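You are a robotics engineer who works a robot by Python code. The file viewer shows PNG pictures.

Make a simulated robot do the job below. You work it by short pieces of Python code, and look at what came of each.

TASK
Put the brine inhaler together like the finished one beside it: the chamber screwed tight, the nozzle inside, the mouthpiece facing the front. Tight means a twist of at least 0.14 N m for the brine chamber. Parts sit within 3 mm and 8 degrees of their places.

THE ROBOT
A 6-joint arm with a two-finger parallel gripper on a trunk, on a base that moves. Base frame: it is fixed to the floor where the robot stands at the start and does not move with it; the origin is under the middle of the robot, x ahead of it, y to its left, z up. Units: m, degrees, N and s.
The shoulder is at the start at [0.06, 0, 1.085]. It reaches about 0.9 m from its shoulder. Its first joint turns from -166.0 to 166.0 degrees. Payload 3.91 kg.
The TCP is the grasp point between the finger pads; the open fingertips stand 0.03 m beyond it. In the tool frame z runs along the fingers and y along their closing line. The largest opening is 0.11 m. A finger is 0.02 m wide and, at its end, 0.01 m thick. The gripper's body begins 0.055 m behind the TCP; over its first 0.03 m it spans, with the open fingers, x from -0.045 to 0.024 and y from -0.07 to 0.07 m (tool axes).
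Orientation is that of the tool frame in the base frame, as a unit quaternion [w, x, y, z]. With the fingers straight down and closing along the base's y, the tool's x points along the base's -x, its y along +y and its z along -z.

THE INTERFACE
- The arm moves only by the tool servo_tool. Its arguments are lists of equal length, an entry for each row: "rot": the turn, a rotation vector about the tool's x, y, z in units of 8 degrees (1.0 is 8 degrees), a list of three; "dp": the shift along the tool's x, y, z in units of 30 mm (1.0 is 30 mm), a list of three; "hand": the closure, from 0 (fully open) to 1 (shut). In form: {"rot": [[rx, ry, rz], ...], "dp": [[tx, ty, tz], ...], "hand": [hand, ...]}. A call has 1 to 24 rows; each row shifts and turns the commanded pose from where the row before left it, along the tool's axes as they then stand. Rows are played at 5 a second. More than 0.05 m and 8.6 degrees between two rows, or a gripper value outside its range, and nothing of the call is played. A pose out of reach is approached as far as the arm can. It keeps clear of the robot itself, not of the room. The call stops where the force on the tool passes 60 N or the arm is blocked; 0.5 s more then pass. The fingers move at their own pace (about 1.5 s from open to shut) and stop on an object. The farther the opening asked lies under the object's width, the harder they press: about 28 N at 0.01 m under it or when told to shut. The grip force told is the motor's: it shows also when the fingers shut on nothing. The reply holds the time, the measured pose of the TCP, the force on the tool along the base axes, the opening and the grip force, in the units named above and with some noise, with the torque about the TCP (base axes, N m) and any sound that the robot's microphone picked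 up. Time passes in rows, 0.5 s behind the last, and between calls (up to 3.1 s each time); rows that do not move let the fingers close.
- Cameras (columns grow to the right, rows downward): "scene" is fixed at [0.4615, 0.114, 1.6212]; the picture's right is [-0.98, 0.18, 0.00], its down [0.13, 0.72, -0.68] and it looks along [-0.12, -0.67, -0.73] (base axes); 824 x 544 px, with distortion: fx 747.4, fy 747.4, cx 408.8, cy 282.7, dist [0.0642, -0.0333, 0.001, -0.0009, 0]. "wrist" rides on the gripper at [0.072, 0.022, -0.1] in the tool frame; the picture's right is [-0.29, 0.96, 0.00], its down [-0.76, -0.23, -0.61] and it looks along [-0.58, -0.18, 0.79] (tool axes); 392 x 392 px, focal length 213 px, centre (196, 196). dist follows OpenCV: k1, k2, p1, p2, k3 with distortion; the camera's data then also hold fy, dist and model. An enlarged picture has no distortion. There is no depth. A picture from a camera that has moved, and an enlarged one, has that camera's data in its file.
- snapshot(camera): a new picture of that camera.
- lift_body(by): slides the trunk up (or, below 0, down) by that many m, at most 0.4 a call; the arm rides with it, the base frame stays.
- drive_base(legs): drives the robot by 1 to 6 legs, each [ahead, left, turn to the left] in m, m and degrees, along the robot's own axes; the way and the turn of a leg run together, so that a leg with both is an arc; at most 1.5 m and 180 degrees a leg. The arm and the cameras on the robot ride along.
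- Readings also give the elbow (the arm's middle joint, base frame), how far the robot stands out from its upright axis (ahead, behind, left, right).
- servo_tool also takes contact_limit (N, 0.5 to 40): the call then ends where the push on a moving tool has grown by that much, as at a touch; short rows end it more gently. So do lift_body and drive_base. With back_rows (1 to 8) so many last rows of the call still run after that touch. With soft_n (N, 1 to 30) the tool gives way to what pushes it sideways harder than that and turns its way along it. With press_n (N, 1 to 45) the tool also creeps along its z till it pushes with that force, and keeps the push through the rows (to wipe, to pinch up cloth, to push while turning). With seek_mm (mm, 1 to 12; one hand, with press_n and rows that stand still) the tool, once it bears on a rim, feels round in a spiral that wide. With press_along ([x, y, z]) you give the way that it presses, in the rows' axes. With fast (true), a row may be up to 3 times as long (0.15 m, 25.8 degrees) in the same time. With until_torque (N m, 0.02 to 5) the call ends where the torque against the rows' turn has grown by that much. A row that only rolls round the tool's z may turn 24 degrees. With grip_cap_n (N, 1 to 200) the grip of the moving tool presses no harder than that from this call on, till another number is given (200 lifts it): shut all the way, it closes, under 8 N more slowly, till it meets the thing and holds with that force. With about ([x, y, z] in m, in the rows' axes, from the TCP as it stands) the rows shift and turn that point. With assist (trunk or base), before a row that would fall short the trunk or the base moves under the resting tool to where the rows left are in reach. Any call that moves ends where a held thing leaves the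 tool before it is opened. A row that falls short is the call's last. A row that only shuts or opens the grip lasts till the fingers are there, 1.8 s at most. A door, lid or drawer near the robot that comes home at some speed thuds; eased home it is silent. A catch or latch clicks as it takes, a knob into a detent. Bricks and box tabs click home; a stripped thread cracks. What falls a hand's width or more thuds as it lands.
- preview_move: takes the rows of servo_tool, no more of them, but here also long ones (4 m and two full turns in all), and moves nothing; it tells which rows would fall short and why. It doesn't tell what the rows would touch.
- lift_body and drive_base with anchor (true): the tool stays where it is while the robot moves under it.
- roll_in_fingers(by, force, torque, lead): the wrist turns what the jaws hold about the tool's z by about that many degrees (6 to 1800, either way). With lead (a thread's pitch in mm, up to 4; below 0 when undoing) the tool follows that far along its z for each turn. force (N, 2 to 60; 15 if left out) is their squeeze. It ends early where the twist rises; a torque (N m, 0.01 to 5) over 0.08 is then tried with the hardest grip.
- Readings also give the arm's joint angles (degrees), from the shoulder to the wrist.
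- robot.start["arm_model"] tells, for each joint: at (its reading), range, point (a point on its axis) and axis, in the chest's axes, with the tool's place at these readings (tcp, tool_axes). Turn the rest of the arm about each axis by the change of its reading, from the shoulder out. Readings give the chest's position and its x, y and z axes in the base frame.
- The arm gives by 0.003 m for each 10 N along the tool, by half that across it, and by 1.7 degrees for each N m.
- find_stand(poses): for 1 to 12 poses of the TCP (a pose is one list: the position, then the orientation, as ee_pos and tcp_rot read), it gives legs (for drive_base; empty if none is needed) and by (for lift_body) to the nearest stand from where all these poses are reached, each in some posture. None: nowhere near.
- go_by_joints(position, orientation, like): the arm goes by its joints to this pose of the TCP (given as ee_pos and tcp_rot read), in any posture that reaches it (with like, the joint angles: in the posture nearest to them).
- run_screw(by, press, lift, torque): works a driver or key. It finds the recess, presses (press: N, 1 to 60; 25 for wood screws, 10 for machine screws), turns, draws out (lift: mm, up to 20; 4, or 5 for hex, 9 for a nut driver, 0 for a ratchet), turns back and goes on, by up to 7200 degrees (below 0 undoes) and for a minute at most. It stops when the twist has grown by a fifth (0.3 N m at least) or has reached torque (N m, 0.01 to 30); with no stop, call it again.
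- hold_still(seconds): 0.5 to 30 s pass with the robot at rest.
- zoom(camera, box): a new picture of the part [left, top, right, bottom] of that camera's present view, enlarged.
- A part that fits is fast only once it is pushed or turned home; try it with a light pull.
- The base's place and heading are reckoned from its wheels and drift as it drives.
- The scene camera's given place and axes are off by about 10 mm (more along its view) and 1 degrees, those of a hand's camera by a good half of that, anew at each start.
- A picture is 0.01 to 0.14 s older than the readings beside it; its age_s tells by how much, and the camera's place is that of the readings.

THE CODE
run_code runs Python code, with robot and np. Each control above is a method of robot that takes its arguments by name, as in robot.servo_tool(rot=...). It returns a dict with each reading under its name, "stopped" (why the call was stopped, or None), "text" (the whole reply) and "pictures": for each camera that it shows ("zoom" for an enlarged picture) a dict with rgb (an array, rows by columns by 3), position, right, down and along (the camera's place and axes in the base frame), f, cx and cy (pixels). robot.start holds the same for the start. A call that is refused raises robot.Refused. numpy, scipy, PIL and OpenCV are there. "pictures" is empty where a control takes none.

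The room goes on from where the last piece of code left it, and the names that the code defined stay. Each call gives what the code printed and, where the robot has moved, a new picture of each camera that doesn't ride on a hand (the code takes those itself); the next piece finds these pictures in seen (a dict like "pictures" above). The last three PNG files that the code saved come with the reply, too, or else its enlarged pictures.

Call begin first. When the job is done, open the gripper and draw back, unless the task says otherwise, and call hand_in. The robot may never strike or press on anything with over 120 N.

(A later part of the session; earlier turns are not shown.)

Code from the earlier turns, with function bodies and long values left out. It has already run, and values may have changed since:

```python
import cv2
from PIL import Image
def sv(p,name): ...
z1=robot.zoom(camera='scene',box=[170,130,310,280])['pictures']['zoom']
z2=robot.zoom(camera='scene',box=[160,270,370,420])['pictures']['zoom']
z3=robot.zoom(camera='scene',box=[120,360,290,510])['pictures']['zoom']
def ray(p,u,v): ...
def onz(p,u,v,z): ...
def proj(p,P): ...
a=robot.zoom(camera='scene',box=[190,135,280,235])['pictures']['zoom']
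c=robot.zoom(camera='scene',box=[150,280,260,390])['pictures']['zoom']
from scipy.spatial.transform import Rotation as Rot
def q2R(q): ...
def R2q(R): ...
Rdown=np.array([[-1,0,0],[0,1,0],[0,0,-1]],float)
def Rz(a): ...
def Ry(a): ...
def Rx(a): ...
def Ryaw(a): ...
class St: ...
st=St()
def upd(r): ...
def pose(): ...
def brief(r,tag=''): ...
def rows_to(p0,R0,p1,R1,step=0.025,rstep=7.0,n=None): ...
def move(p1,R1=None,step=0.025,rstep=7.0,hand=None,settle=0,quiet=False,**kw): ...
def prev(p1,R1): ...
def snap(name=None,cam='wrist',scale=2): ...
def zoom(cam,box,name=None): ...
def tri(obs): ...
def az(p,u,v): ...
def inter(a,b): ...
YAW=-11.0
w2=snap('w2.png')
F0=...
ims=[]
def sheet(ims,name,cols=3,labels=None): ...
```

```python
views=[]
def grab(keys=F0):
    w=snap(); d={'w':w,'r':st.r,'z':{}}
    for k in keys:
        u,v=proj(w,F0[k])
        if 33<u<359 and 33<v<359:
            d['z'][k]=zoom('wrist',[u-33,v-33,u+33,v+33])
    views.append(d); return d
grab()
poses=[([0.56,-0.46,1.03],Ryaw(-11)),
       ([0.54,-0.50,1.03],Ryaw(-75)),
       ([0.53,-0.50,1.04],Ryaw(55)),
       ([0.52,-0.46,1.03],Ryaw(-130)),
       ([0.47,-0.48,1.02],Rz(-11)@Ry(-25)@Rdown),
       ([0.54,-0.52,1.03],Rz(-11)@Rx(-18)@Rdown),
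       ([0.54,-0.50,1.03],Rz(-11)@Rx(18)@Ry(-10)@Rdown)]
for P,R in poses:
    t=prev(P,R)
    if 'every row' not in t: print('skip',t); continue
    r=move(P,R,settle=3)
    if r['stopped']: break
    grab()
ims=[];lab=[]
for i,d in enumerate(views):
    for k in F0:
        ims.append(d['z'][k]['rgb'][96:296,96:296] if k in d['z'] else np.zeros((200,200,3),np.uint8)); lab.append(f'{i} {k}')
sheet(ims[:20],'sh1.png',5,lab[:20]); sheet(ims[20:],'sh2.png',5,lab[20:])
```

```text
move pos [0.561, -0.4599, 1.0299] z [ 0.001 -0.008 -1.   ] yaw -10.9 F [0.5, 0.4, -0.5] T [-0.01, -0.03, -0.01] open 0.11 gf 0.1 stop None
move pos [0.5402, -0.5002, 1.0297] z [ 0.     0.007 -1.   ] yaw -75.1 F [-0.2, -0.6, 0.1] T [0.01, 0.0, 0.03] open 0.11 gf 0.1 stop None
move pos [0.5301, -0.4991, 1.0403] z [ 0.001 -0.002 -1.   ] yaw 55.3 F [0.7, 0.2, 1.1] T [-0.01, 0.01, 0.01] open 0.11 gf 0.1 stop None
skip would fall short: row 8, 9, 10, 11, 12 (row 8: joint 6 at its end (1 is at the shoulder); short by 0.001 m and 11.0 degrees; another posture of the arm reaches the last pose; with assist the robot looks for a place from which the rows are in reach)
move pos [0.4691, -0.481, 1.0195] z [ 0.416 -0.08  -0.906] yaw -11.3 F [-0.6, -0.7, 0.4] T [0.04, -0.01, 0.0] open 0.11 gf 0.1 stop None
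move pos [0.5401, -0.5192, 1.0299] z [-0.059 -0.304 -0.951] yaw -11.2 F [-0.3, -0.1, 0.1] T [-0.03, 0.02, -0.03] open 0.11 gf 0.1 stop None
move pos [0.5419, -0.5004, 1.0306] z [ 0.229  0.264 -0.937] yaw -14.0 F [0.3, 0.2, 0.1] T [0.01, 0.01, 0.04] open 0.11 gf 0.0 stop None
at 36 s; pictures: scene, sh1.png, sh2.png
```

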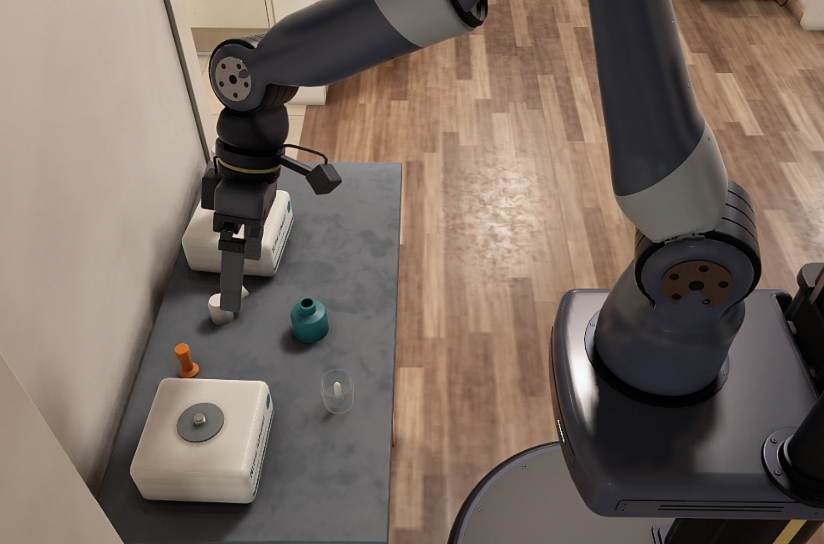

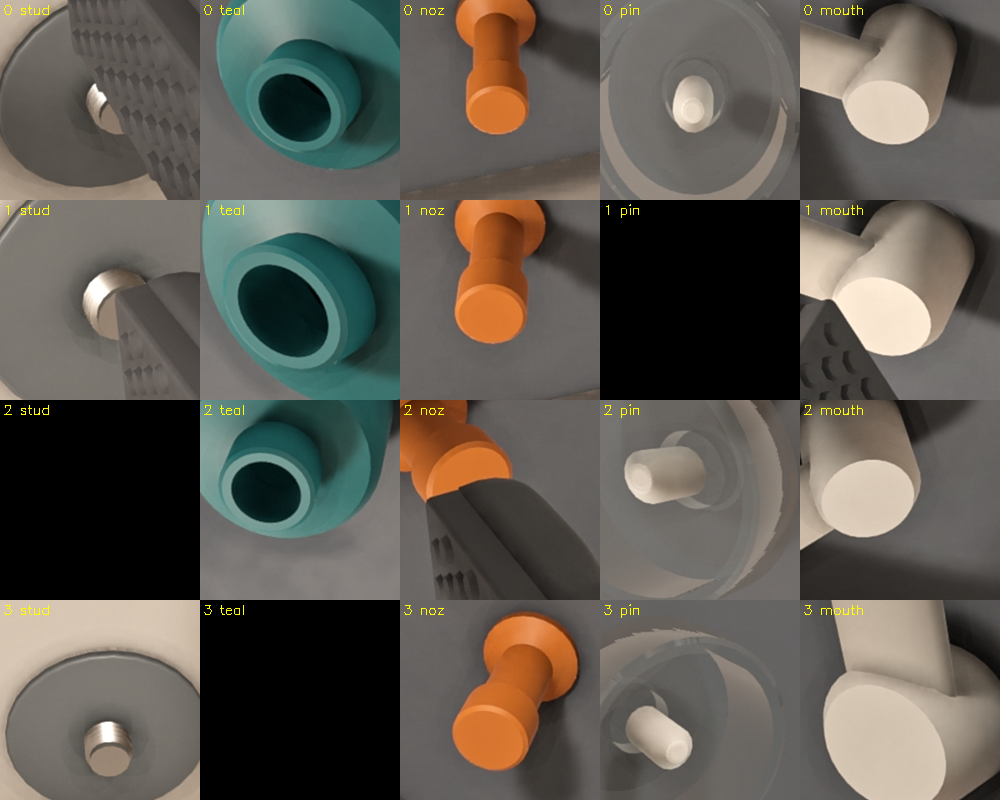

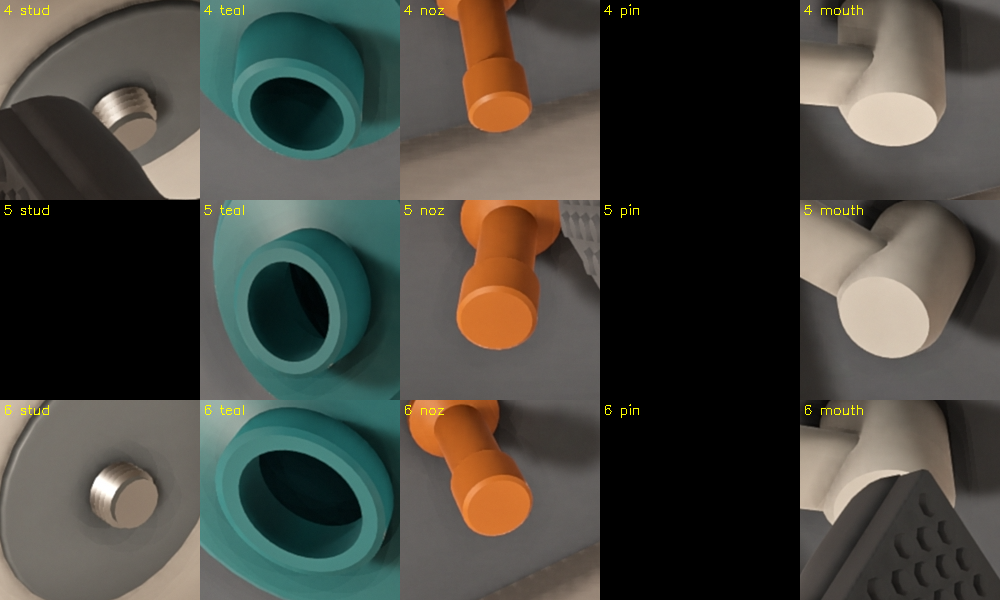

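```python
from scipy.optimize import least_squares
raw={0:{'teal':(295,108),'noz':(498,111),'pin':(693,111),'mouth':(888,112)},
1:{'teal':(283,311),'noz':(491,316),'mouth':(883,316)},
2:{'teal':(266,492),'pin':(637,476),'mouth':(868,498)},
3:{'stud':(109,759),'noz':(489,740),'pin':(678,751),'mouth':(885,745)},
4:{'teal':(297,114),'noz':(499,114),'mouth':(893,119)},
5:{'teal':(288,312),'noz':(497,319),'mouth':(884,317)},
6:{'stud':(137,502),'teal':(301,503),'noz':(498,507)}}
obs=[(views[i]['z'][k],k,u%200+96,v%200+96,i) for i,d in raw.items() for k,(u,v) in d.items()]
def corr(p,c):
    q=dict(p); M=np.array([p['right'],p['down'],p['along']],float).T
    q['position']=np.array(p['position'])+M@c[:3]
    M2=M@Rot.from_rotvec(c[3:6]).as_matrix()
    q['right'],q['down'],q['along']=M2.T
    return q
keys=list(F0)
def res(x):
    c=x[:6];P=x[6:].reshape(-1,3);o=[]
    for p,k,u,v,i in obs:
        o+=list(proj(corr(p,c),P[keys.index(k)])-[u,v])
    return np.r_[o,c[:3]/0.005,c[3:]/0.01]
s=least_squares(res,np.r_[np.zeros(6),np.ravel([F0[k] for k in keys])],x_scale=0.001)
CW=s.x[:6]; print(CW[:3]*1000,np.degrees(CW[3:]))
F1={k:s.x[6+3*i:9+3*i] for i,k in enumerate(keys)}
for k in keys: print(k,np.round(F1[k],4))
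for (p,k,u,v,i),e in zip(obs,s.fun[:-6].reshape(-1,2)): print(i,k,np.round(e,1))
cov=np.linalg.inv(s.jac.T@s.jac); print(np.round(np.sqrt(np.diag(cov))*1000,2))
# nominal mount
Ms=[];ts=[]
for d in views:
    R=q2R(d['r']['tcp_rot']);p=d['w'];Ms.append(R.T@np.array([p['right'],p['down'],p['along']]).T);ts.append(R.T@(p['position']-np.array(d['r']['ee_pos'])))
print(np.mean(Ms,0),np.mean(ts,0),np.std(ts,0))
```

```text
[ 5.79042597  0.03067552 -0.57367604] [0.46415482 0.47207924 0.24403146]
stud [ 0.6163 -0.3917  0.9016]
teal [ 0.4821 -0.5644  0.8746]
noz [ 0.6452 -0.5242  0.8685]
pin [ 0.4586 -0.4365  0.863 ]
mouth [ 0.6001 -0.6104  0.8568]
0 teal [-1.7  1.2]
0 noz [-1.2  1.9]
0 pin [-3.1 -1.3]
0 mouth [-2.   0.7]
1 teal [ 3. -3.]
1 noz [ 2.4 -2.7]
1 mouth [ 1.6 -2.3]
2 teal [ 2.4 -0.9]
2 pin [2.8 0. ]
2 mouth [1.4 1. ]
3 stud [-0.3  2.2]
3 noz [-0.9  1. ]
3 pin [2.6 2. ]
3 mouth [-0.6  3. ]
4 teal [1.1 2.3]
4 noz [ 0.9 -0. ]
4 mouth [-1.2 -0.1]
5 teal [ 0.2 -2.7]
5 noz [-2.3 -0.7]
5 mouth [-1.7 -2.3]
6 stud [-1.5 -1. ]
6 teal [-2.6  1.8]
6 noz [ 0.2 -0.1]
[0.67 0.6  0.33 1.89 2.06 1.22 1.03 0.76 1.53 0.17 0.22 0.33 0.37 0.19
 0.54 0.19 0.17 0.62 0.25 0.3  0.55]
[[-2.90014171e-01 -7.59675611e-01 -5.82048979e-01]
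 [ 9.56999272e-01 -2.30437830e-01 -1.76153865e-01]
 [-3.13639546e-04 -6.08091401e-01  7.93873610e-01]] [ 0.0706702   0.02096249 -0.09927258] [0.00071043 0.00084549 0.00058871]
at 36 s; pictures: none, as the robot has not moved
```

```python
for d,t,M in zip(views,ts,Ms):
    print(np.round(t*1000,1),np.round(np.degrees(Rot.from_matrix(np.mean(Ms,0).T@M).as_rotvec()),2),d['r']['ee_pos'],d['r']['joint angles'],d['r']['chest position'],np.round(d['w']['position']-np.array(d['r']['ee_pos'])-q2R(d['r']['tcp_rot'])@[0.072,0.022,-0.1],4))
A=np.vstack([np.c_[q2R(d['r']['tcp_rot']),np.eye(3)] for d in views]); b=np.concatenate([d['w']['position']-np.array(d['r']['ee_pos']) for d in views])
x=np.linalg.lstsq(A,b,rcond=None)[0]; print(x,np.round((A@x-b)*1000,2))
```

```text
[ 70.3  21.9 -98.3] [-0.08 -0.07 -0.17] [0.4985, -0.4604, 1.0483] [0.3, 26.4, 0.0, 89.0, -0.2, 64.8, -0.6] [0.0245, -0.363, 1.0855] [ 0.0017 -0.0005 -0.0017]
[ 70.2  20.  -99.5] [ 0.03 -0.    0.22] [0.561, -0.4599, 1.0299] [-1.1, 35.9, 0.0, 77.9, -0.3, 66.0, 0.9] [0.0247, -0.3631, 1.0855] [ 0.0014 -0.0023 -0.0005]
[ 71.1  21.1 -99.7] [-0.    0.04 -0.1 ] [0.5402, -0.5002, 1.0297] [4.4, 34.3, 0.0, 80.2, 0.5, 65.5, 59.1] [0.0247, -0.3632, 1.0855] [-0.0006 -0.0011 -0.0003]
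[ 71.4  19.5 -98.8] [ 0.12  0.02 -0.06] [0.5301, -0.4991, 1.0403] [4.3, 32.4, 0.0, 81.5, -0.2, 66.1, -70.9] [0.0246, -0.3632, 1.0855] [ 0.0024 -0.0009 -0.0012]
[ 71.   21.8 -99.1] [-0.09  0.02 -0.01] [0.4691, -0.481, 1.0195] [5.4, 16.5, 0.0, 113.1, 5.8, 25.5, -10.2] [0.0242, -0.363, 1.0855] [ 0.0013 -0.0004 -0.0004]
[  69.3   20.9 -100.2] [ 0.11 -0.02  0.04] [0.5401, -0.5192, 1.0299] [-1.2, 35.5, 0.0, 80.2, -19.8, 65.9, 9.5] [0.0247, -0.3631, 1.0855] [ 0.0024 -0.0014  0.0006]
[ 71.4  21.5 -99.4] [-0.08  0.01  0.09] [0.5419, -0.5004, 1.0306] [12.4, 32.0, 0.0, 86.4, 23.4, 57.5, -23.3] [0.0246, -0.3633, 1.0855] [ 0.0006 -0.0004 -0.0006]
[ 0.07143993  0.02070991 -0.09992831  0.00104312  0.0001117  -0.00058803] [-0.33 -0.81  1.06 -0.01  1.08 -0.12  0.59  0.35 -0.33  0.04  0.76  0.57
  0.07 -0.83  0.01 -1.1   0.21 -0.81  0.75 -0.76 -0.38]
at 36 s; pictures: none, as the robot has not moved
```

```python
Mn=Rot.from_matrix(np.mean(Ms,0)).as_matrix(); tn=np.array([0.072,0.022,-0.1])
def fromtcp(p,r,usecamrot=False):
    q=dict(p);R=q2R(r['tcp_rot'])
    if usecamrot: R=np.array([p['right'],p['down'],p['along']]).T@Mn.T
    q['position']=np.array(r['ee_pos'])+R@tn
    q['right'],q['down'],q['along']=(R@Mn).T
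    return q
for mode in (0,1,2):
    def res2(x):
        c=x[:6];P=x[6:].reshape(-1,3);o=[]
        for p,k,u,v,i in obs:
            pp=p if mode==0 else fromtcp(p,views[i]['r'],mode==2)
            o+=list(proj(corr(pp,c),P[keys.index(k)])-[u,v])
        return np.r_[o,c[:3]/0.005,c[3:]/0.01]
    s2=least_squares(res2,s.x,x_scale=0.001)
    print(mode,np.sqrt(np.mean(s2.fun[:-6]**2)),np.round(s2.x[:3]*1000,1),np.round(np.degrees(s2.x[3:6]),2)); print(np.round(s2.x[6:].reshape(-1,3),4))
```

```text
0 1.8086740970398303 [ 5.8  0.  -0.6] [0.46 0.47 0.24]
[[ 0.6163 -0.3917  0.9016]
 [ 0.4821 -0.5644  0.8746]
 [ 0.6452 -0.5242  0.8685]
 [ 0.4586 -0.4365  0.863 ]
 [ 0.6001 -0.6104  0.8568]]
1 1.3655339972524556 [ 3.7  0.7 -0.6] [0.56 0.6  0.63]
[[ 0.6143 -0.3926  0.904 ]
 [ 0.4803 -0.5645  0.8732]
 [ 0.6441 -0.5243  0.868 ]
 [ 0.4575 -0.435   0.8616]
 [ 0.599  -0.6109  0.8552]]
2 1.5436585584670914 [ 3.   2.1 -0.3] [0.72 0.68 0.71]
[[ 0.613  -0.3943  0.907 ]
 [ 0.4805 -0.5645  0.8742]
 [ 0.6438 -0.5244  0.8691]
 [ 0.4577 -0.4357  0.8638]
 [ 0.5988 -0.6107  0.8562]]
at 36 s; pictures: none, as the robot has not moved
```

```python
sob=[(z2,'teal',562,120),(z3,'stud',387,209),(b_ if 'b_' in globals() else z2,'pin',671,410),(c,'mouth',473,98),(c,'noz',295,337)]
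def ress(x):
    o=[]
    for p,k,u,v in sob: o+=list((proj(corr(p,x),F1[k])-[u,v])*2712/p['f']/2)
    return np.r_[o,x[:3]/0.015,x[3:]/0.02]
ss=least_squares(ress,np.zeros(6),x_scale=0.001); CS=ss.x; print(np.round(CS[:3]*1000,1),np.round(np.degrees(CS[3:]),2),np.round(ss.fun,1))
def C(p):
    return corr(p,CS if abs(p['position'][2]-1.6212)<1e-3 else CW)
move([0.47,-0.44,0.99],Ryaw(YAW),settle=2)
move([0.42,-0.43,0.93],Rz(YAW)@Ry(-25)@Rdown,settle=3)
wv=snap('w.png')
def zat(cam,P,half,name=None):
    p=snap(cam=cam); u,v=proj(C(p),P); W=p['rgb'].shape[1];H=p['rgb'].shape[0]
    hw=half*W/H
    u=np.clip(u,hw,W-hw);v=np.clip(v,half,H-half)
    z=zoom(cam,[u-hw,v-half,u+hw,v+half]); z['r']=st.r
    if name:
        im=Image.fromarray(z['rgb'])
        if cam=='wrist': im=im.resize((784,784),Image.BICUBIC)
        im.save(name)
    return z
zc1=zat('wrist',F1['pin']-[0,0,0.02],50,'zc1.png')
```

```text
[-8.7  4.   4.2] [0.53 0.05 0.48] [-0.3  0.2  0.2  0.3 -0.2 -0.2  0.8 -0.2 -0.5 -0.1 -0.6  0.3  0.3  0.5
  0.   0.4]
move pos [0.4702, -0.4397, 0.9907] z [-0.002  0.004 -1.   ] yaw -11.2 F [0.2, 0.2, 0.1] T [0.02, 0.03, -0.01] open 0.11 gf 0.1 stop None
move pos [0.4204, -0.4305, 0.9288] z [ 0.418 -0.078 -0.905] yaw -10.6 F [0.2, 0.2, -0.6] T [-0.02, -0.01, -0.03] open 0.11 gf 0.0 stop None
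at 39 s; pictures: scene, w.png, zc1.png
```

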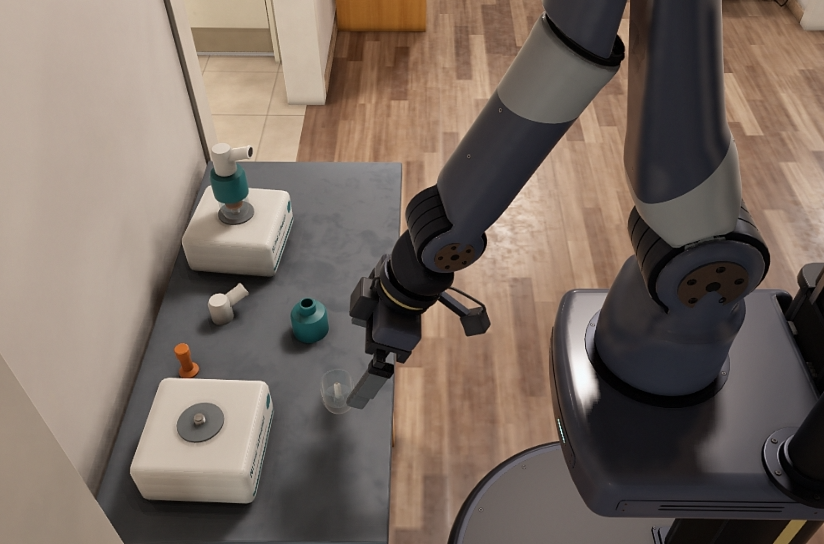

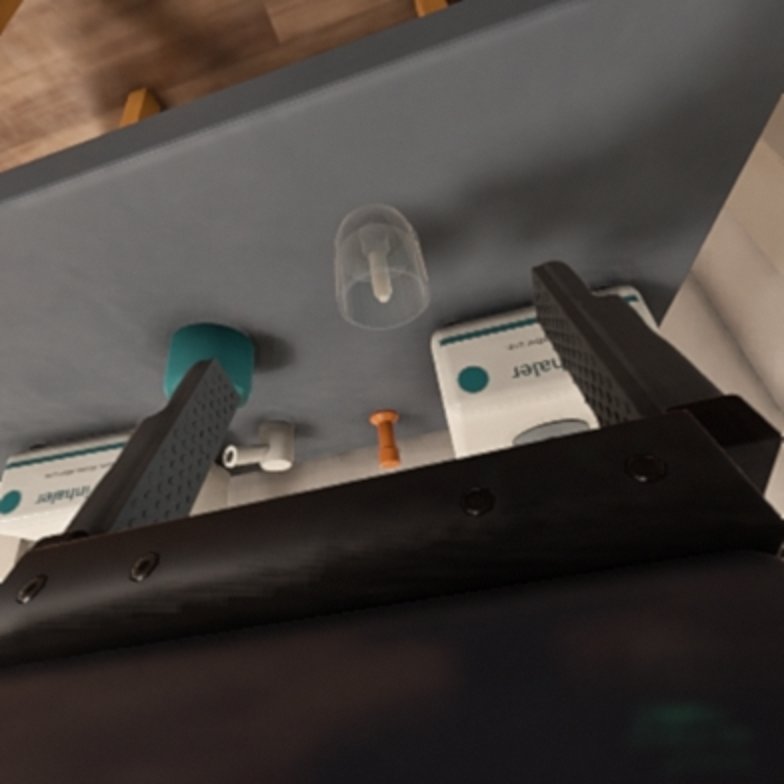

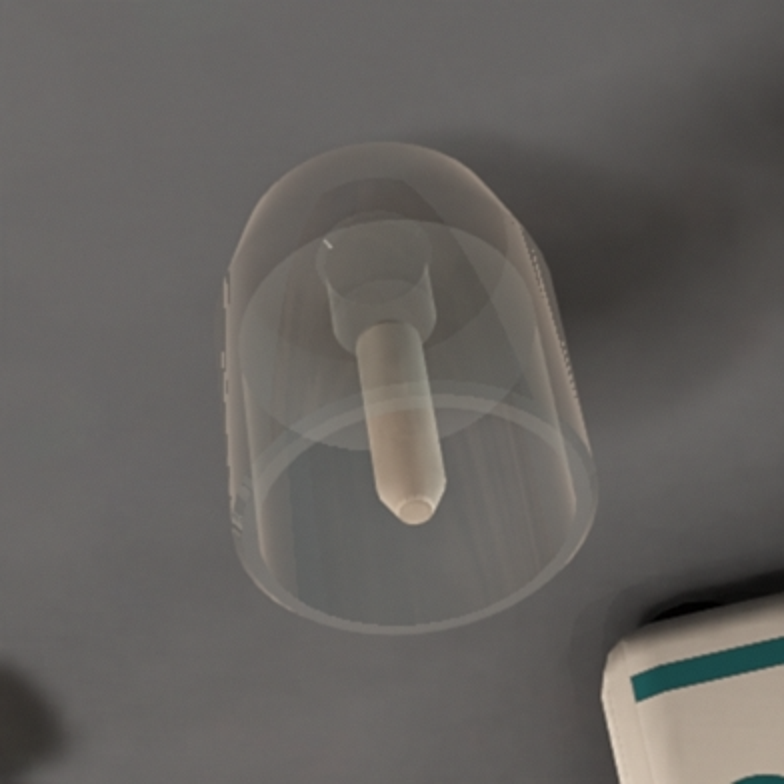

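```python
def onaxis(p,u,v,xy):
    o,d=ray(p,u,v); t=((np.array(xy[:2])-o[:2])@d[:2])/(d[:2]@d[:2]); X=o+t*d
    return round(float(X[2]),4), round(float(np.linalg.norm(X[:2]-xy[:2])),4)
def circ(p,pts,xy,z0,free=False):
    def f(x):
        cxy=x[2:4] if free else np.array(xy[:2])
        return [np.linalg.norm(onz(p,u,v,x[0])[:2]-cxy)-x[1] for u,v in pts]
    s=least_squares(f,[z0,0.015]+(list(xy[:2]) if free else []),x_scale=0.001)
    return np.round(s.x,4),np.round(np.abs(s.fun).max(),4)
def circ_atz(p,pts,z):
    Q=np.array([onz(p,u,v,z)[:2] for u,v in pts]); A=np.c_[2*Q,np.ones(len(Q))]
    x=np.linalg.lstsq(A,(Q**2).sum(1),rcond=None)[0]; r=np.sqrt(x[2]+x[0]**2+x[1]**2)
    return np.round(x[:2],4),round(r,4),round(np.abs(np.linalg.norm(Q-x[:2],axis=1)-r).max(),4)
h=lambda L:[(u/2,v/2) for u,v in L]
p=C(zc1)
for n,(u,v) in dict(tip=(416,511),pinbase=(390,345),hole=(374,258),holetop=(383,320)).items(): print(n,onaxis(p,u/2,v/2,F1['pin']))
print('rim',circ(p,h([(400,634),(598,490),(235,540),(300,612),(530,594),(420,382)]),F1['pin'],0.86))
print('floor',circ(p,h([(240,345),(400,220),(370,449),(535,330)]),F1['pin'],0.83))
print('bottom',circ(p,h([(385,142),(270,192),(490,192)]),F1['pin'],0.81))
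print('hole',circ(p,h([(317,262),(431,252),(375,212),(372,303)]),F1['pin'],0.81))
p=C(c)
print('noz top',circ(p,[(295,312),(262,341),(328,332),(295,362)],F1['noz'],0.868))
print('noz foot',circ(p,[(285,450),(382,440),(360,474),(365,411),(300,476)],F1['noz'],0.81))
print('noz head low',circ(p,[(271,378),(341,365),(308,396),(285,392),(330,385)],F1['noz'],0.85))
print('mouth top',circ(p,[(430,100),(517,95),(473,67),(472,130)],F1['mouth'],0.857))
print('mouth foot',circ(p,[(450,205),(550,185),(495,222),(530,211),(470,218)],F1['mouth'],0.81))
p=C(z2)
print('teal neck',circ(p,[(532,121),(592,120),(562,99),(562,143)],F1['teal'],0.875))
print('teal shoulder',circ(p,[(507,155),(625,150),(565,194),(530,187),(605,182)],F1['teal'],0.86))
print('teal foot',circ(p,[(513,235),(639,220),(572,264),(535,255),(615,250)],F1['teal'],0.81))
p=C(z3)
print('disc',circ(p,[(309,235),(479,220),(400,155),(385,296),(330,180),(455,270)],F1['stud'],0.89))
print('stud top',circ(p,[(371,210),(404,208),(387,194),(387,223)],F1['stud'],0.9))
print('stud foot',circ(p,[(375,228),(411,220),(393,238)],F1['stud'],0.89))
ov=snap(cam='scene')
```

```text
tip (0.8617, 0.001)
pinbase (0.8352, 0.0011)
hole (0.8197, 0.0009)
holetop (0.8308, 0.0008)
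rim (array([0.8629, 0.0209]), np.float64(0.001))
floor (array([0.8348, 0.0181]), np.float64(0.001))
bottom (array([0.8218, 0.018 ]), np.float64(0.0008))
hole (array([0.8198, 0.0072]), np.float64(0.0009))
noz top (array([0.8683, 0.0083]), np.float64(0.0003))
noz foot (array([0.8223, 0.0127]), np.float64(0.0006))
noz head low (array([0.8549, 0.0088]), np.float64(0.0006))
mouth top (array([0.8567, 0.0119]), np.float64(0.0005))
mouth foot (array([0.821 , 0.0148]), np.float64(0.0003))
teal neck (array([0.8743, 0.0109]), np.float64(0.0002))
teal shoulder (array([0.8584, 0.0218]), np.float64(0.0005))
teal foot (array([0.8223, 0.025 ]), np.float64(0.0003))
disc (array([0.8935, 0.0266]), np.float64(0.0015))
stud top (array([0.9021, 0.0052]), np.float64(0.0003))
stud foot (array([0.8939, 0.0055]), np.float64(0.0001))
at 39 s; pictures: none, as the robot has not moved
```

```python
move([0.42,-0.50,1.02],Rz(YAW)@Ry(-30)@Rdown)
P=[0.43,-0.70,1.0];R=Rz(YAW-5)@Ry(-48)@Rdown
print(prev(P,R))
move(P,R,settle=3)
wf=snap('w.png')
zf1=zat('wrist',[0.563,-0.748,0.95],62,'zf1.png')
zf1b=zat('wrist',[0.563,-0.748,0.915],33,'zf1b.png')
```

```text
move pos [0.4199, -0.4994, 1.0213] z [ 0.491 -0.098 -0.865] yaw -11.0 F [1.0, 0.0, 0.6] T [-0.02, -0.02, -0.02] open 0.11 gf 0.1 stop None
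every row is in reach
move pos [0.4277, -0.7012, 0.9992] z [ 0.71  -0.207 -0.673] yaw -15.8 F [0.5, 0.3, 0.0] T [-0.02, 0.01, 0.02] open 0.11 gf 0.1 stop None
at 43 s; pictures: scene, w.png, zf1.png, zf1b.png
```

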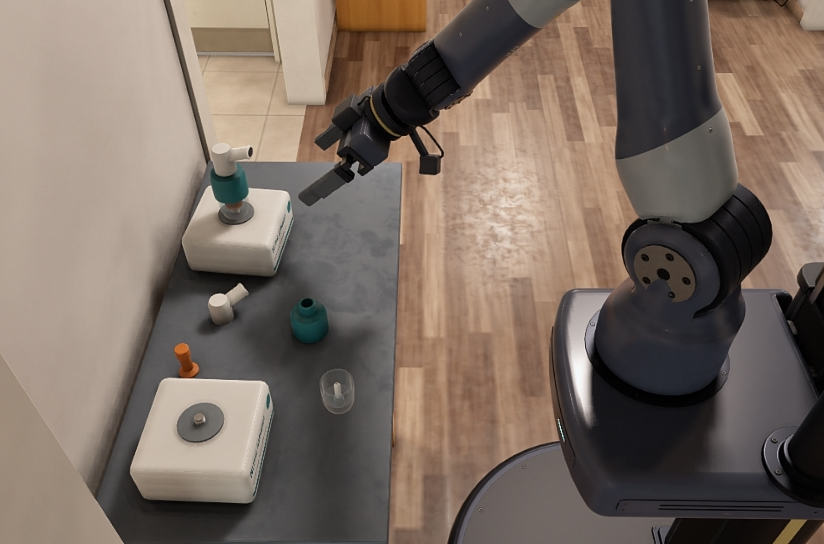

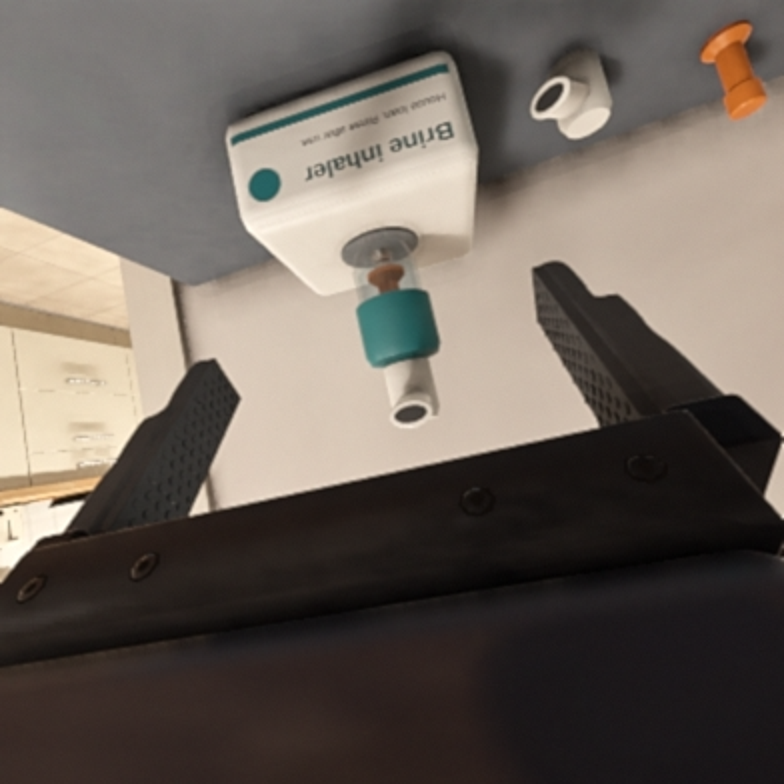

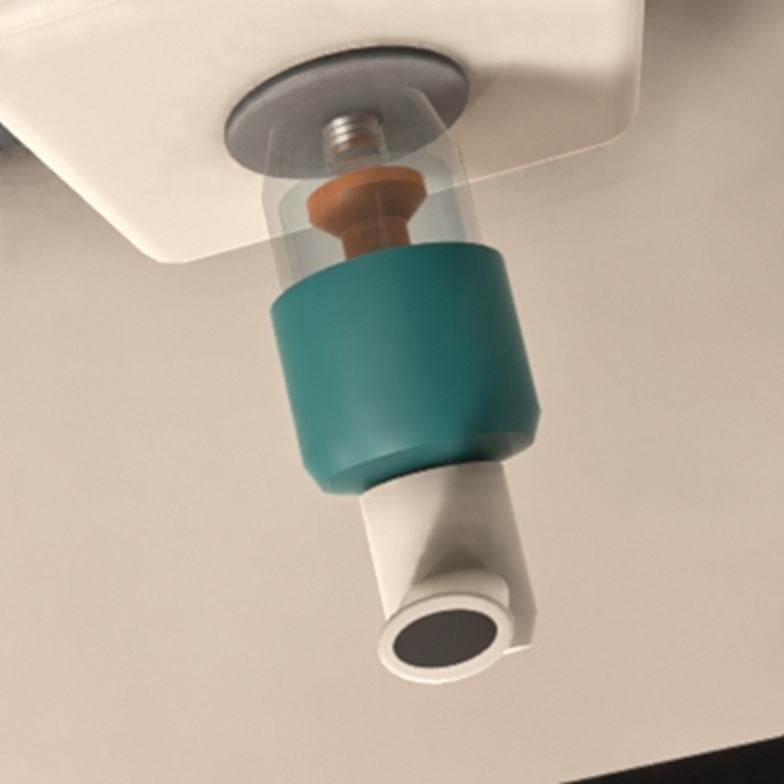

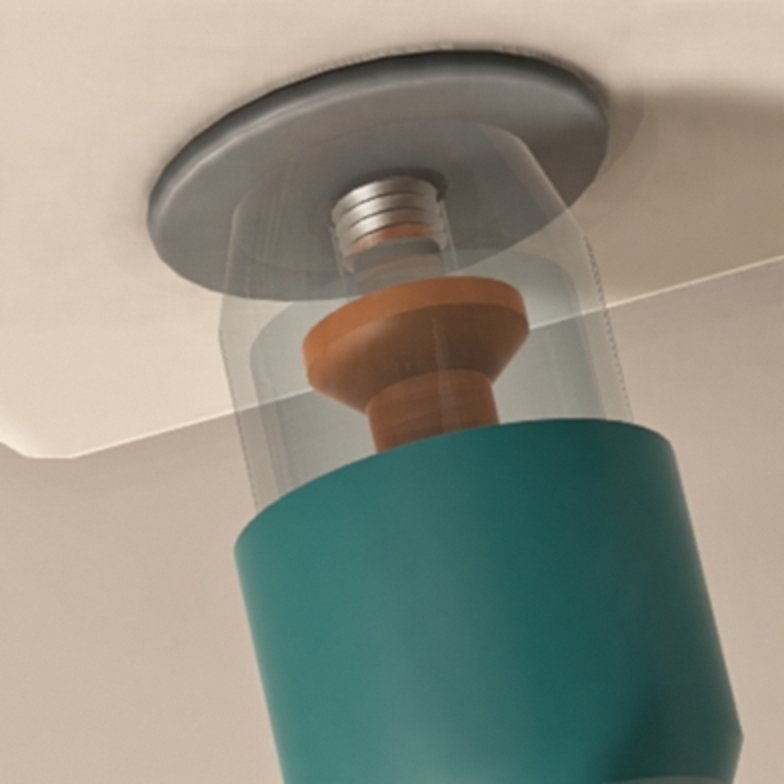

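```python
X,e=tri([(C(zf1b),379/2,184/2),(C(a),416,417)]); print(X,e); FA=X
p=C(a)
print('mouth top',onaxis(p,336,72,FA),circ(p,[(287,78),(385,68),(336,43),(335,102)],FA,1.0,True))
print('mouth foot',circ(p,[(303,200),(421,183),(362,224),(330,218),(400,212)],FA,0.97))
print('teal foot',circ(p,[(298,335),(486,310),(392,372),(340,365),(450,355)],FA,0.92))
p=C(zf1)
print('teal foot',circ(p,h([(271,308),(500,256),(330,266),(400,244),(460,242)]),FA,0.92))
print('mouth foot',circ(p,h([(361,497),(501,464),(400,475),(450,463)]),FA,0.97))
print('teal shoulder',circ(p,h([(305,468),(541,411)]),FA,0.96))
p=C(zf1b)
print('noz foot',circ(p,h([(303,352),(523,296),(360,297),(430,278),(480,278)]),FA,0.91))
print('chamber foot',circ(p,h([(235,210),(520,140),(300,160),(420,118),(480,120)]),FA,0.89))
print('disc',circ(p,h([(148,225),(608,130),(300,300),(200,285),(560,215)]),FA,0.89))
# headings from the teal stripes on the labels
p=C(wf)
A_,B_=onz(p,232/2,140/2,0.832),onz(p,446/2,67/2,0.832); d=B_-A_; print('finished front normal',np.degrees(np.arctan2(d[1],d[0]))+90,A_,B_)
p=C(z1)
A_,B_=onz(p,600,322,0.832),onz(p,535,507,0.832); d=B_-A_; print('finished',np.degrees(np.arctan2(d[1],d[0]))+90,A_,B_)
p=C(z3)
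A_,B_=onz(p,654,178,0.832),onz(p,587,489,0.832); d=B_-A_; print('mine',np.degrees(np.arctan2(d[1],d[0]))+90,A_,B_)
A_,B_=onz(p,280,66,0.888),onz(p,615,78,0.888); d=B_-A_; print('mine side',np.degrees(np.arctan2(d[1],d[0])),A_,B_)
p=C(wv)
A_,B_=onz(p,442/2,342/2,0.832),onz(p,637/2,297/2,0.832); d=B_-A_; print('mine',np.degrees(np.arctan2(d[1],d[0]))+90,A_,B_)
X,e=tri([(C(zf1),445/2,638/2),(C(a),495,93)]); print('spout',X,e,np.degrees(np.arctan2(*(X-FA)[[1,0]])),np.linalg.norm((X-FA)[:2]))
X,e=tri([(C(wf),550/2,97/2),(C(views[0]['z']['mouth']),66,139)]); print('my spout',X,e,np.degrees(np.arctan2(*(X-F1['mouth'])[[1,0]])),np.linalg.norm((X-F1['mouth'])[:2]))
```

```text
[ 0.56582376 -0.74586394  0.89170935] [0.001, 0.001]
mouth top (1.0064, 0.0003) (array([1.6154, 0.    , 0.4701, 0.1125]), np.float64(0.0))
mouth foot (array([0.9707, 0.0149]), np.float64(0.0007))
teal foot (array([0.9298, 0.0246]), np.float64(0.0009))
teal foot (array([0.9285, 0.0241]), np.float64(0.0008))
mouth foot (array([0.9692, 0.0146]), np.float64(0.0007))
teal shoulder (array([0.9569, 0.0328]), np.float64(0.0))
noz foot (array([0.9077, 0.0125]), np.float64(0.0008))
chamber foot (array([0.8926, 0.0172]), np.float64(0.0014))
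disc (array([0.8919, 0.0259]), np.float64(0.0006))
finished front normal 162.06578796210687 [ 0.49223867 -0.78671658  0.832     ] [ 0.52987381 -0.67043338  0.832     ]
finished 161.84738964784844 [ 0.48800329 -0.78437413  0.832     ] [ 0.52305503 -0.67746573  0.832     ]
mine 165.90691926511715 [ 0.5409087  -0.43631928  0.832     ] [ 0.56908099 -0.32410333  0.832     ]
mine side 166.4715772938097 [ 0.65382777 -0.46461987  0.888     ] [ 0.54584167 -0.43863804  0.888     ]
mine 166.30814095076985 [ 0.55050538 -0.43439965  0.832     ] [ 0.57970426 -0.31454701  0.832     ]
spout [ 0.5281539  -0.73320009  1.00327242] [0.0004, 0.0004] 161.41839826262392 0.03974155117950136
my spout [ 0.56599623 -0.62701251  0.85166523] [0.0007, 0.0007] -154.02534969624767 0.03795644896663094
at 43 s; pictures: none, as the robot has not moved
```

```python
def toolR():
    p=snap(); return np.array([p['right'],p['down'],p['along']]).T@Mn.T
def goto(P,R,tol=0.0004,n=3,**kw):
    r=move(P,R,settle=2,quiet=True,**kw)
    for i in range(n):
        if r['stopped']: break
        p0,R0=pose(); e=np.linalg.norm(p0-P); a=np.degrees(Rot.from_matrix(R0.T@R).magnitude())
        if e<tol and a<0.25: break
        r=move(P,R,settle=2,quiet=True)
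    brief(r,'goto(%d)'%i); return r
move([0.42,-0.52,1.0],Rz(YAW)@Ry(-20)@Rdown)
CH=np.array([0.4583,-0.4360])
r=move([*CH,0.93],Ryaw(YAW),settle=2)
for i in range(4): r=move([*CH,0.93],Ryaw(YAW),settle=2)
zc2=zat('wrist',F1['pin'],45,'zc2.png')
print(onz(C(zc2),196,196,0.862))
```

```text
move pos [0.4201, -0.5178, 0.9995] z [ 0.34  -0.065 -0.938] yaw -11.1 F [0.3, 0.2, 0.1] T [-0.02, 0.0, -0.01] open 0.11 gf 0.1 stop None
move pos [0.4588, -0.4381, 0.9315] z [-0.002 -0.002 -1.   ] yaw -11.3 F [0.1, -0.6, -0.2] T [-0.01, 0.05, 0.0] open 0.11 gf 0.0 stop None
move pos [0.4578, -0.4352, 0.9302] z [-0.005 -0.006 -1.   ] yaw -10.7 F [0.4, -0.1, -0.5] T [-0.01, 0.02, 0.01] open 0.11 gf 0.0 stop None
move pos [0.4582, -0.4362, 0.9296] z [ 0.006  0.003 -1.   ] yaw -11.1 F [0.1, -0.2, -0.2] T [0.0, -0.02, 0.01] open 0.11 gf 0.1 stop None
move pos [0.4589, -0.4365, 0.93] z [-0.004  0.004 -1.   ] yaw -10.7 F [0.5, 0.2, -1.0] T [0.02, 0.0, 0.03] open 0.11 gf 0.0 stop None
move pos [0.4581, -0.4361, 0.9294] z [ 0.006  0.003 -1.   ] yaw -11.1 F [0.1, -0.3, -0.1] T [0.02, 0.0, -0.01] open 0.11 gf 0.1 stop None
[ 0.45921902 -0.43695297  0.862     ]
at 51 s; pictures: scene, zc2.png
```

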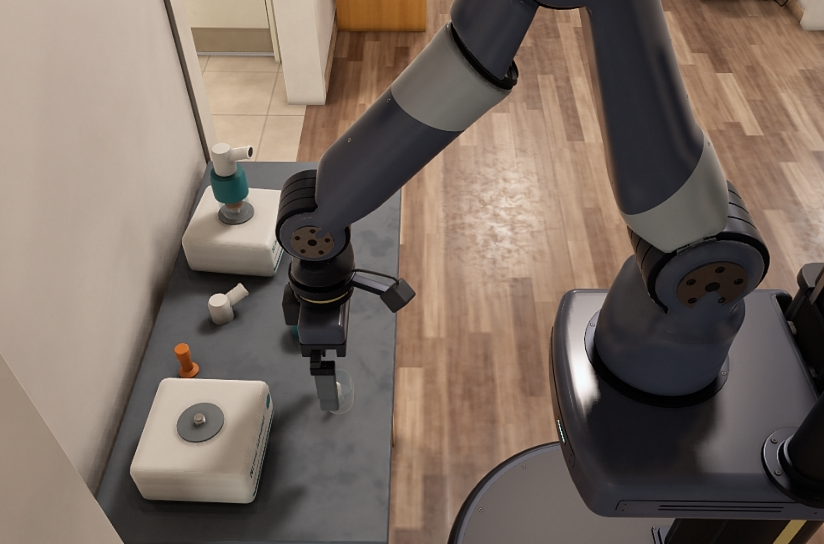

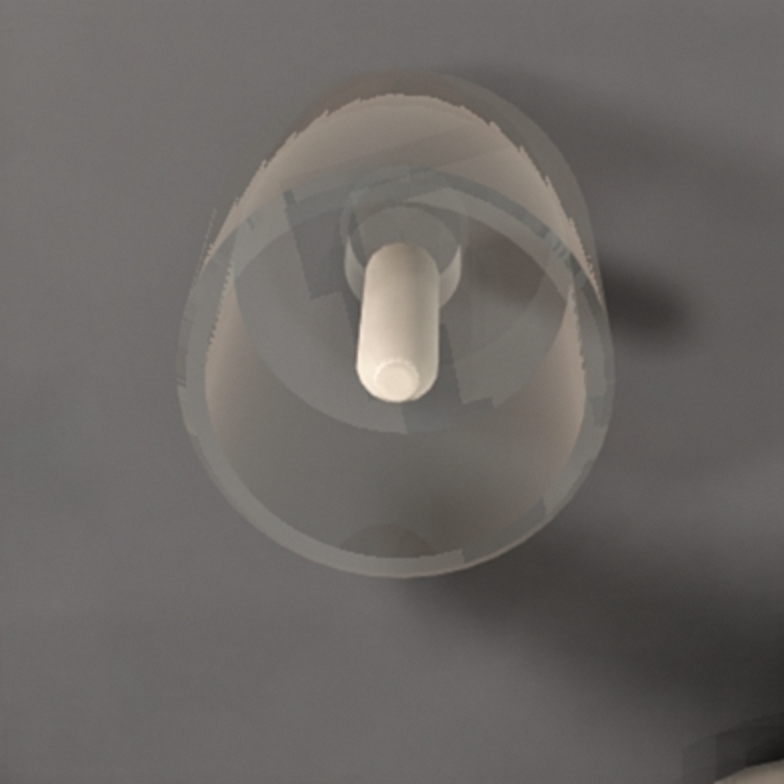

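```python
def pin_px(z):
    g=z['rgb'].astype(float).mean(2); m=(g>165).astype(np.uint8)
    n,l,s_,c_=cv2.connectedComponentsWithStats(m); 
    k=1+np.argmin(np.linalg.norm(c_[1:]-[196,170],axis=1)+1000*(s_[1:,4]<200)); return np.round(c_[k],1)
pz=snap(); u,v=proj(C(pz),F1['pin']); box=[u-45,v-45,u+45,v+45]
def tst(tag,rot,dp):
    r=upd(robot.servo_tool(rot=rot,dp=dp,hand=[st.hand]*len(rot))); z=zoom('wrist',box)
    print(tag,r['ee_pos'],r['tcp_rot'],z['position'],z['along'],pin_px(z),np.round(proj(C(z),F1['pin']),1),r['joint angles'])
Z=[0,0,0]
for i in range(3): tst('zero',[Z]*2,[Z]*2)
for i in range(3): tst('updown',[Z]*4,[[0,0,-0.3],[0,0,0.3],Z,Z])
for i in range(3): tst('x',[Z]*4,[[0.3,0,0],[-0.3,0,0],Z,Z])
for i in range(3): tst('x+.3mm',[Z]*3,[[0.01,0,0],Z,Z])
```

```text
zero [0.4581, -0.4361, 0.9293] [0.002, 0.097, 0.995, 0.002] [ 0.3927 -0.4013  1.0286] [ 0.5396 -0.2836 -0.7928] [195.6 169.6] [196.7 194.4] [-1.9, 33.6, 0.0, 104.4, 0.4, 41.8, 1.3]
zero [0.458, -0.4361, 0.9293] [0.002, 0.098, 0.995, 0.002] [ 0.3927 -0.4013  1.0286] [ 0.5394 -0.2836 -0.7929] [191.2 176. ] [196.8 194.6] [-1.9, 33.6, 0.0, 104.4, 0.4, 41.8, 1.3]
zero [0.458, -0.4361, 0.9293] [0.002, 0.098, 0.995, 0.002] [ 0.3927 -0.4013  1.0286] [ 0.5394 -0.2836 -0.7929] [192.1 173.7] [196.8 194.6] [-1.9, 33.6, 0.0, 104.4, 0.4, 41.8, 1.3]
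updown [0.4574, -0.4349, 0.9296] [0.002, 0.098, 0.995, 0.002] [ 0.3923 -0.4009  1.0287] [ 0.5408 -0.2831 -0.7921] [194.7 176.9] [194.8 195.7] [-1.9, 33.6, 0.0, 104.6, 0.4, 41.6, 1.3]
updown [0.4581, -0.4359, 0.9294] [0.002, 0.098, 0.995, 0.002] [ 0.3919 -0.4022  1.0288] [ 0.5417 -0.283  -0.7914] [193.1 174.4] [201.2 193.2] [-1.8, 33.6, 0.0, 104.4, 0.4, 41.7, 1.3]
updown [0.4589, -0.4364, 0.9287] [0.002, 0.098, 0.995, 0.002] [ 0.3918 -0.4006  1.0295] [ 0.5417 -0.2825 -0.7917] [197.3 171.1] [194.2 196.2] [-1.8, 33.5, 0.0, 104.5, 0.4, 41.7, 1.3]
x [0.4582, -0.4356, 0.929] [0.002, 0.098, 0.995, 0.002] [ 0.3923 -0.4016  1.0287] [ 0.5395 -0.2834 -0.7929] [191.6 177.4] [199.2 195.3] [-1.8, 33.7, 0.0, 104.3, 0.4, 41.8, 1.3]
x [0.4582, -0.4353, 0.9293] [0.002, 0.098, 0.995, 0.002] [ 0.3922 -0.4013  1.0289] [ 0.5401 -0.2836 -0.7924] [193. 172.] [197.9 195.3] [-1.9, 33.6, 0.0, 104.3, 0.4, 41.7, 1.3]
x [0.4579, -0.4336, 0.9294] [0.002, 0.098, 0.995, 0.002] [ 0.3922 -0.4014  1.029 ] [ 0.54   -0.2834 -0.7925] [192.  174.1] [198.2 195. ] [-1.9, 33.5, 0.0, 104.4, 0.4, 41.9, 1.4]
x+.3mm [0.4574, -0.4341, 0.9289] [0.002, 0.098, 0.995, 0.002] [ 0.3917 -0.4019  1.0285] [ 0.5402 -0.2834 -0.7924] [193.1 175.8] [201.5 196.9] [-1.8, 33.5, 0.0, 104.5, 0.4, 41.7, 1.3]
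x+.3mm [0.4574, -0.4341, 0.929] [0.002, 0.098, 0.995, 0.002] [ 0.3917 -0.4019  1.0285] [ 0.5403 -0.2834 -0.7923] [193.5 175. ] [201.4 196.8] [-1.8, 33.5, 0.0, 104.5, 0.4, 41.7, 1.3]
x+.3mm [0.4574, -0.4341, 0.929] [0.002, 0.098, 0.995, 0.002] [ 0.3917 -0.4019  1.0285] [ 0.5402 -0.2834 -0.7923] [193.  176.1] [201.4 196.8] [-1.8, 33.5, 0.0, 104.5, 0.4, 41.7, 1.3]
at 60 s; pictures: scene, 140_zoom.png, 142_zoom.png, 144_zoom.png
```

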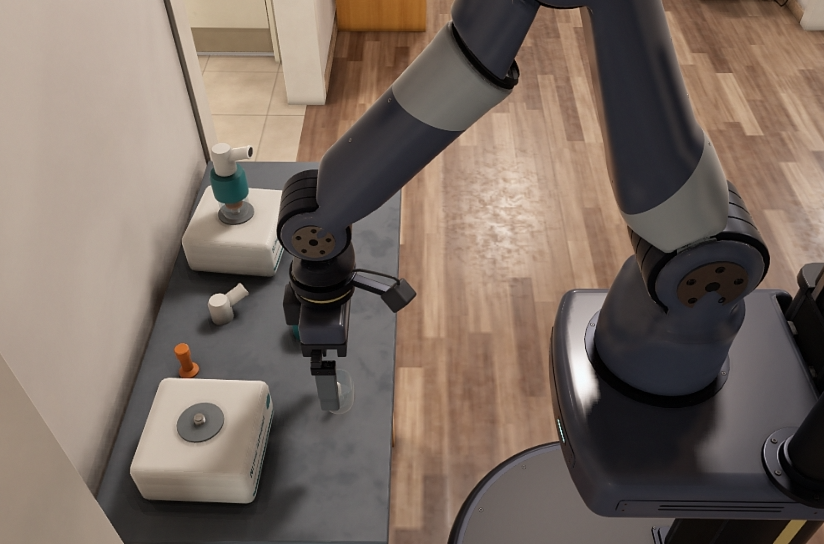

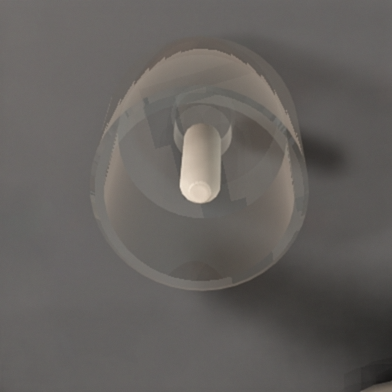

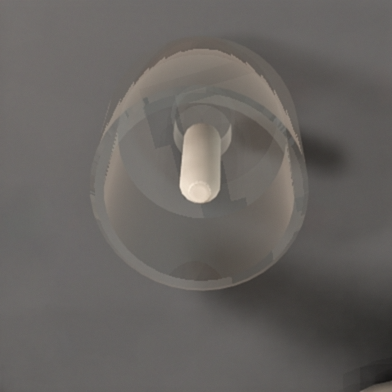

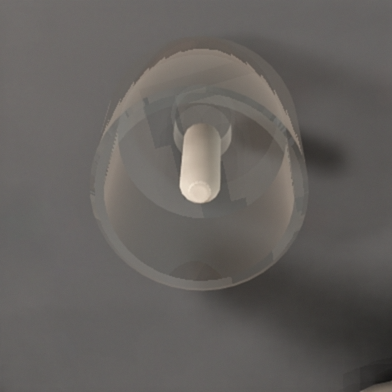

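```python
print(onz(C(zc2),198,190,0.862))
def hand(opening,rows=6,**kw):
    st.hand=float(np.clip(1-opening/0.11,0,1))
    r=upd(robot.servo_tool(rot=[Z]*rows,dp=[Z]*rows,hand=[st.hand]*rows,**kw)); brief(r,'hand'); return r
def rel(d,R1=None,**kw):
    p0,R0=pose(); return move(p0+np.array(d),R1,**kw)
hand(0.065)
CH=np.array([0.4580,-0.4362])
move([*CH,0.90],Ryaw(YAW),settle=1)
move([*CH,0.863],Ryaw(YAW),step=0.01,settle=2,contact_limit=4)
# camera in the tool frame
def toolcam(p):
    q=dict(p); q['position']=TN.copy(); q['right'],q['down'],q['along']=Mn.T; return corr(q,CW)
TN=np.mean(ts,0)
zt=zoom('wrist',[126,110,266,250]); Image.fromarray(zt['rgb']).resize((784,784),Image.BICUBIC).save('zt.png')
print(proj(toolcam(zt),[0,0,0])*2)
zs=zat('scene',[*CH,0.85],45,'zs.png')
```

```text
[ 0.45832663 -0.43600632  0.862     ]
hand pos [0.4575, -0.4341, 0.9289] z [ 0.004  0.004 -1.   ] yaw -11.3 F [0.0, 0.5, -0.1] T [0.02, 0.05, 0.01] open 0.0646 gf 0.0 stop None
move pos [0.4567, -0.4378, 0.9007] z [-0.001 -0.008 -1.   ] yaw -11.1 F [-0.5, -0.4, -0.3] T [0.01, 0.03, 0.0] open 0.0646 gf 0.0 stop None
move pos [0.4588, -0.4357, 0.8626] z [ 0.     0.002 -1.   ] yaw -10.6 F [-0.2, 0.5, -0.1] T [0.01, -0.03, -0.03] open 0.0646 gf 0.1 stop None
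[330.33682267 473.42795249]
at 65 s; pictures: scene, zt.png, zs.png
```

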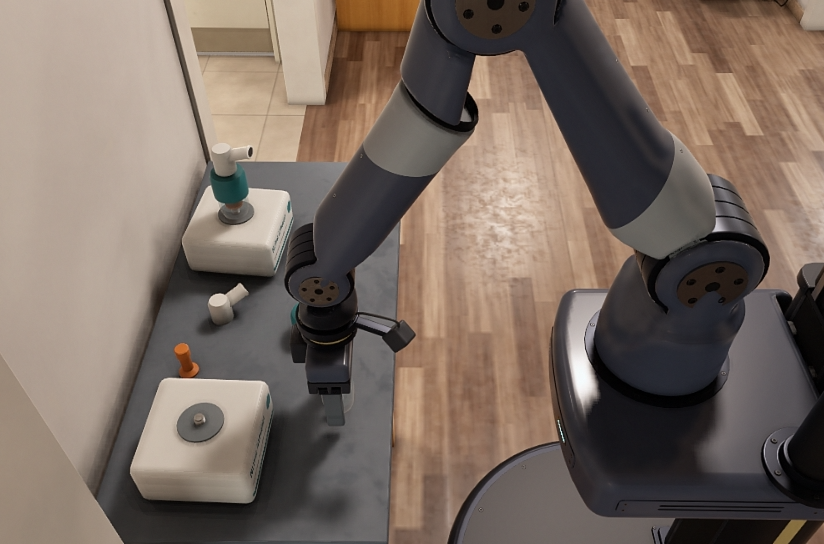

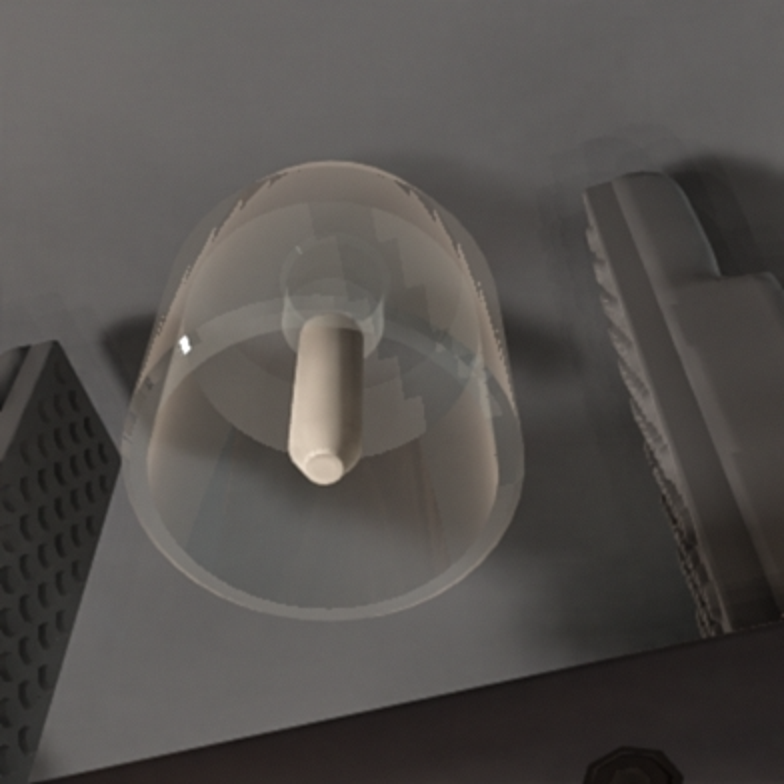

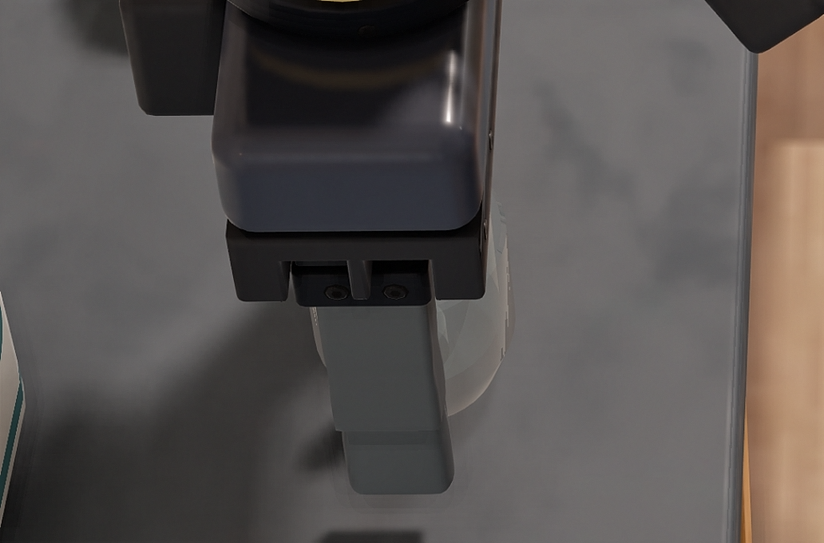

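```python
T=toolcam(zt)
for P in ([0.01,-0.0323,0.03],[-0.01,-0.0323,0.03],[0.01,0.0323,0.03],[-0.01,0.0323,0.03]): print(P,np.round(proj(T,P)*2))
hand(0.0,rows=8,grip_cap_n=12)
rel([0,0,0.02],step=0.01,settle=1)
rel([0,0,0.09],settle=2)
zt=zoom('wrist',[126,110,266,250]); Image.fromarray(zt['rgb']).resize((784,784),Image.BICUBIC).save('zt.png')
print(st.r['text'])
```

```text
[0.01, -0.0323, 0.03] [ 65. 329.]
[-0.01, -0.0323, 0.03] [132. 454.]
[0.01, 0.0323, 0.03] [578. 184.]
[-0.01, 0.0323, 0.03] [610. 330.]
hand pos [0.4591, -0.4356, 0.8624] z [-0.004 -0.002 -1.   ] yaw -10.6 F [1.2, -0.8, 0.3] T [0.0, -0.03, -0.02] open 0.0418 gf 10.9 stop None
move pos [0.4592, -0.4347, 0.8837] z [-0.004  0.    -1.   ] yaw -10.6 F [0.2, 0.3, 0.1] T [0.03, 0.02, -0.03] open 0.0418 gf 11.5 stop None
move pos [0.4579, -0.4361, 0.9741] z [-0.003  0.006 -1.   ] yaw -10.8 F [-0.3, -0.9, 0.3] T [0.03, -0.03, -0.01] open 0.0252 gf 0.1 stop stopped in row 6: the held thing left the tool; the commanded pose is now the measured one
time_s: 71.0
ee_pos: [0.4579, -0.4361, 0.9741]
tcp_rot: [-0.002, 0.094, 0.996, 0.003]
wrist_force: [-0.3, -0.9, 0.3]
mean force: [-0.39, 0.56, 0.43]
wrist_torque: [0.03, -0.03, -0.01]
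opening: 0.0252
gripper_force: 0.1
joint angles: [-1.6, 28.1, 0.0, 102.4, 0.5, 49.7, 0.6]
elbow: [0.2293, -0.4002, 1.4184]
joints allow a turn about the tool's z of: [170.0, -170.0]
trunk travel left (down, up): [-0.525, 0.065]
robot x, y, heading: [0.0279, -0.3644, -11.5]
stands out: [0.488, 0.296, 0.296, 0.296]
chest position: [0.0245, -0.363, 1.0855]
chest axes: [[0.9803, -0.1977, -0.0006], [0.1977, 0.9803, -0.0004], [0.0007, 0.0003, 1.0]]
heard: thud, thud
stopped in row 6: the held thing left the tool; the commanded pose is now the measured one
at 72 s; pictures: scene, zt.png
```

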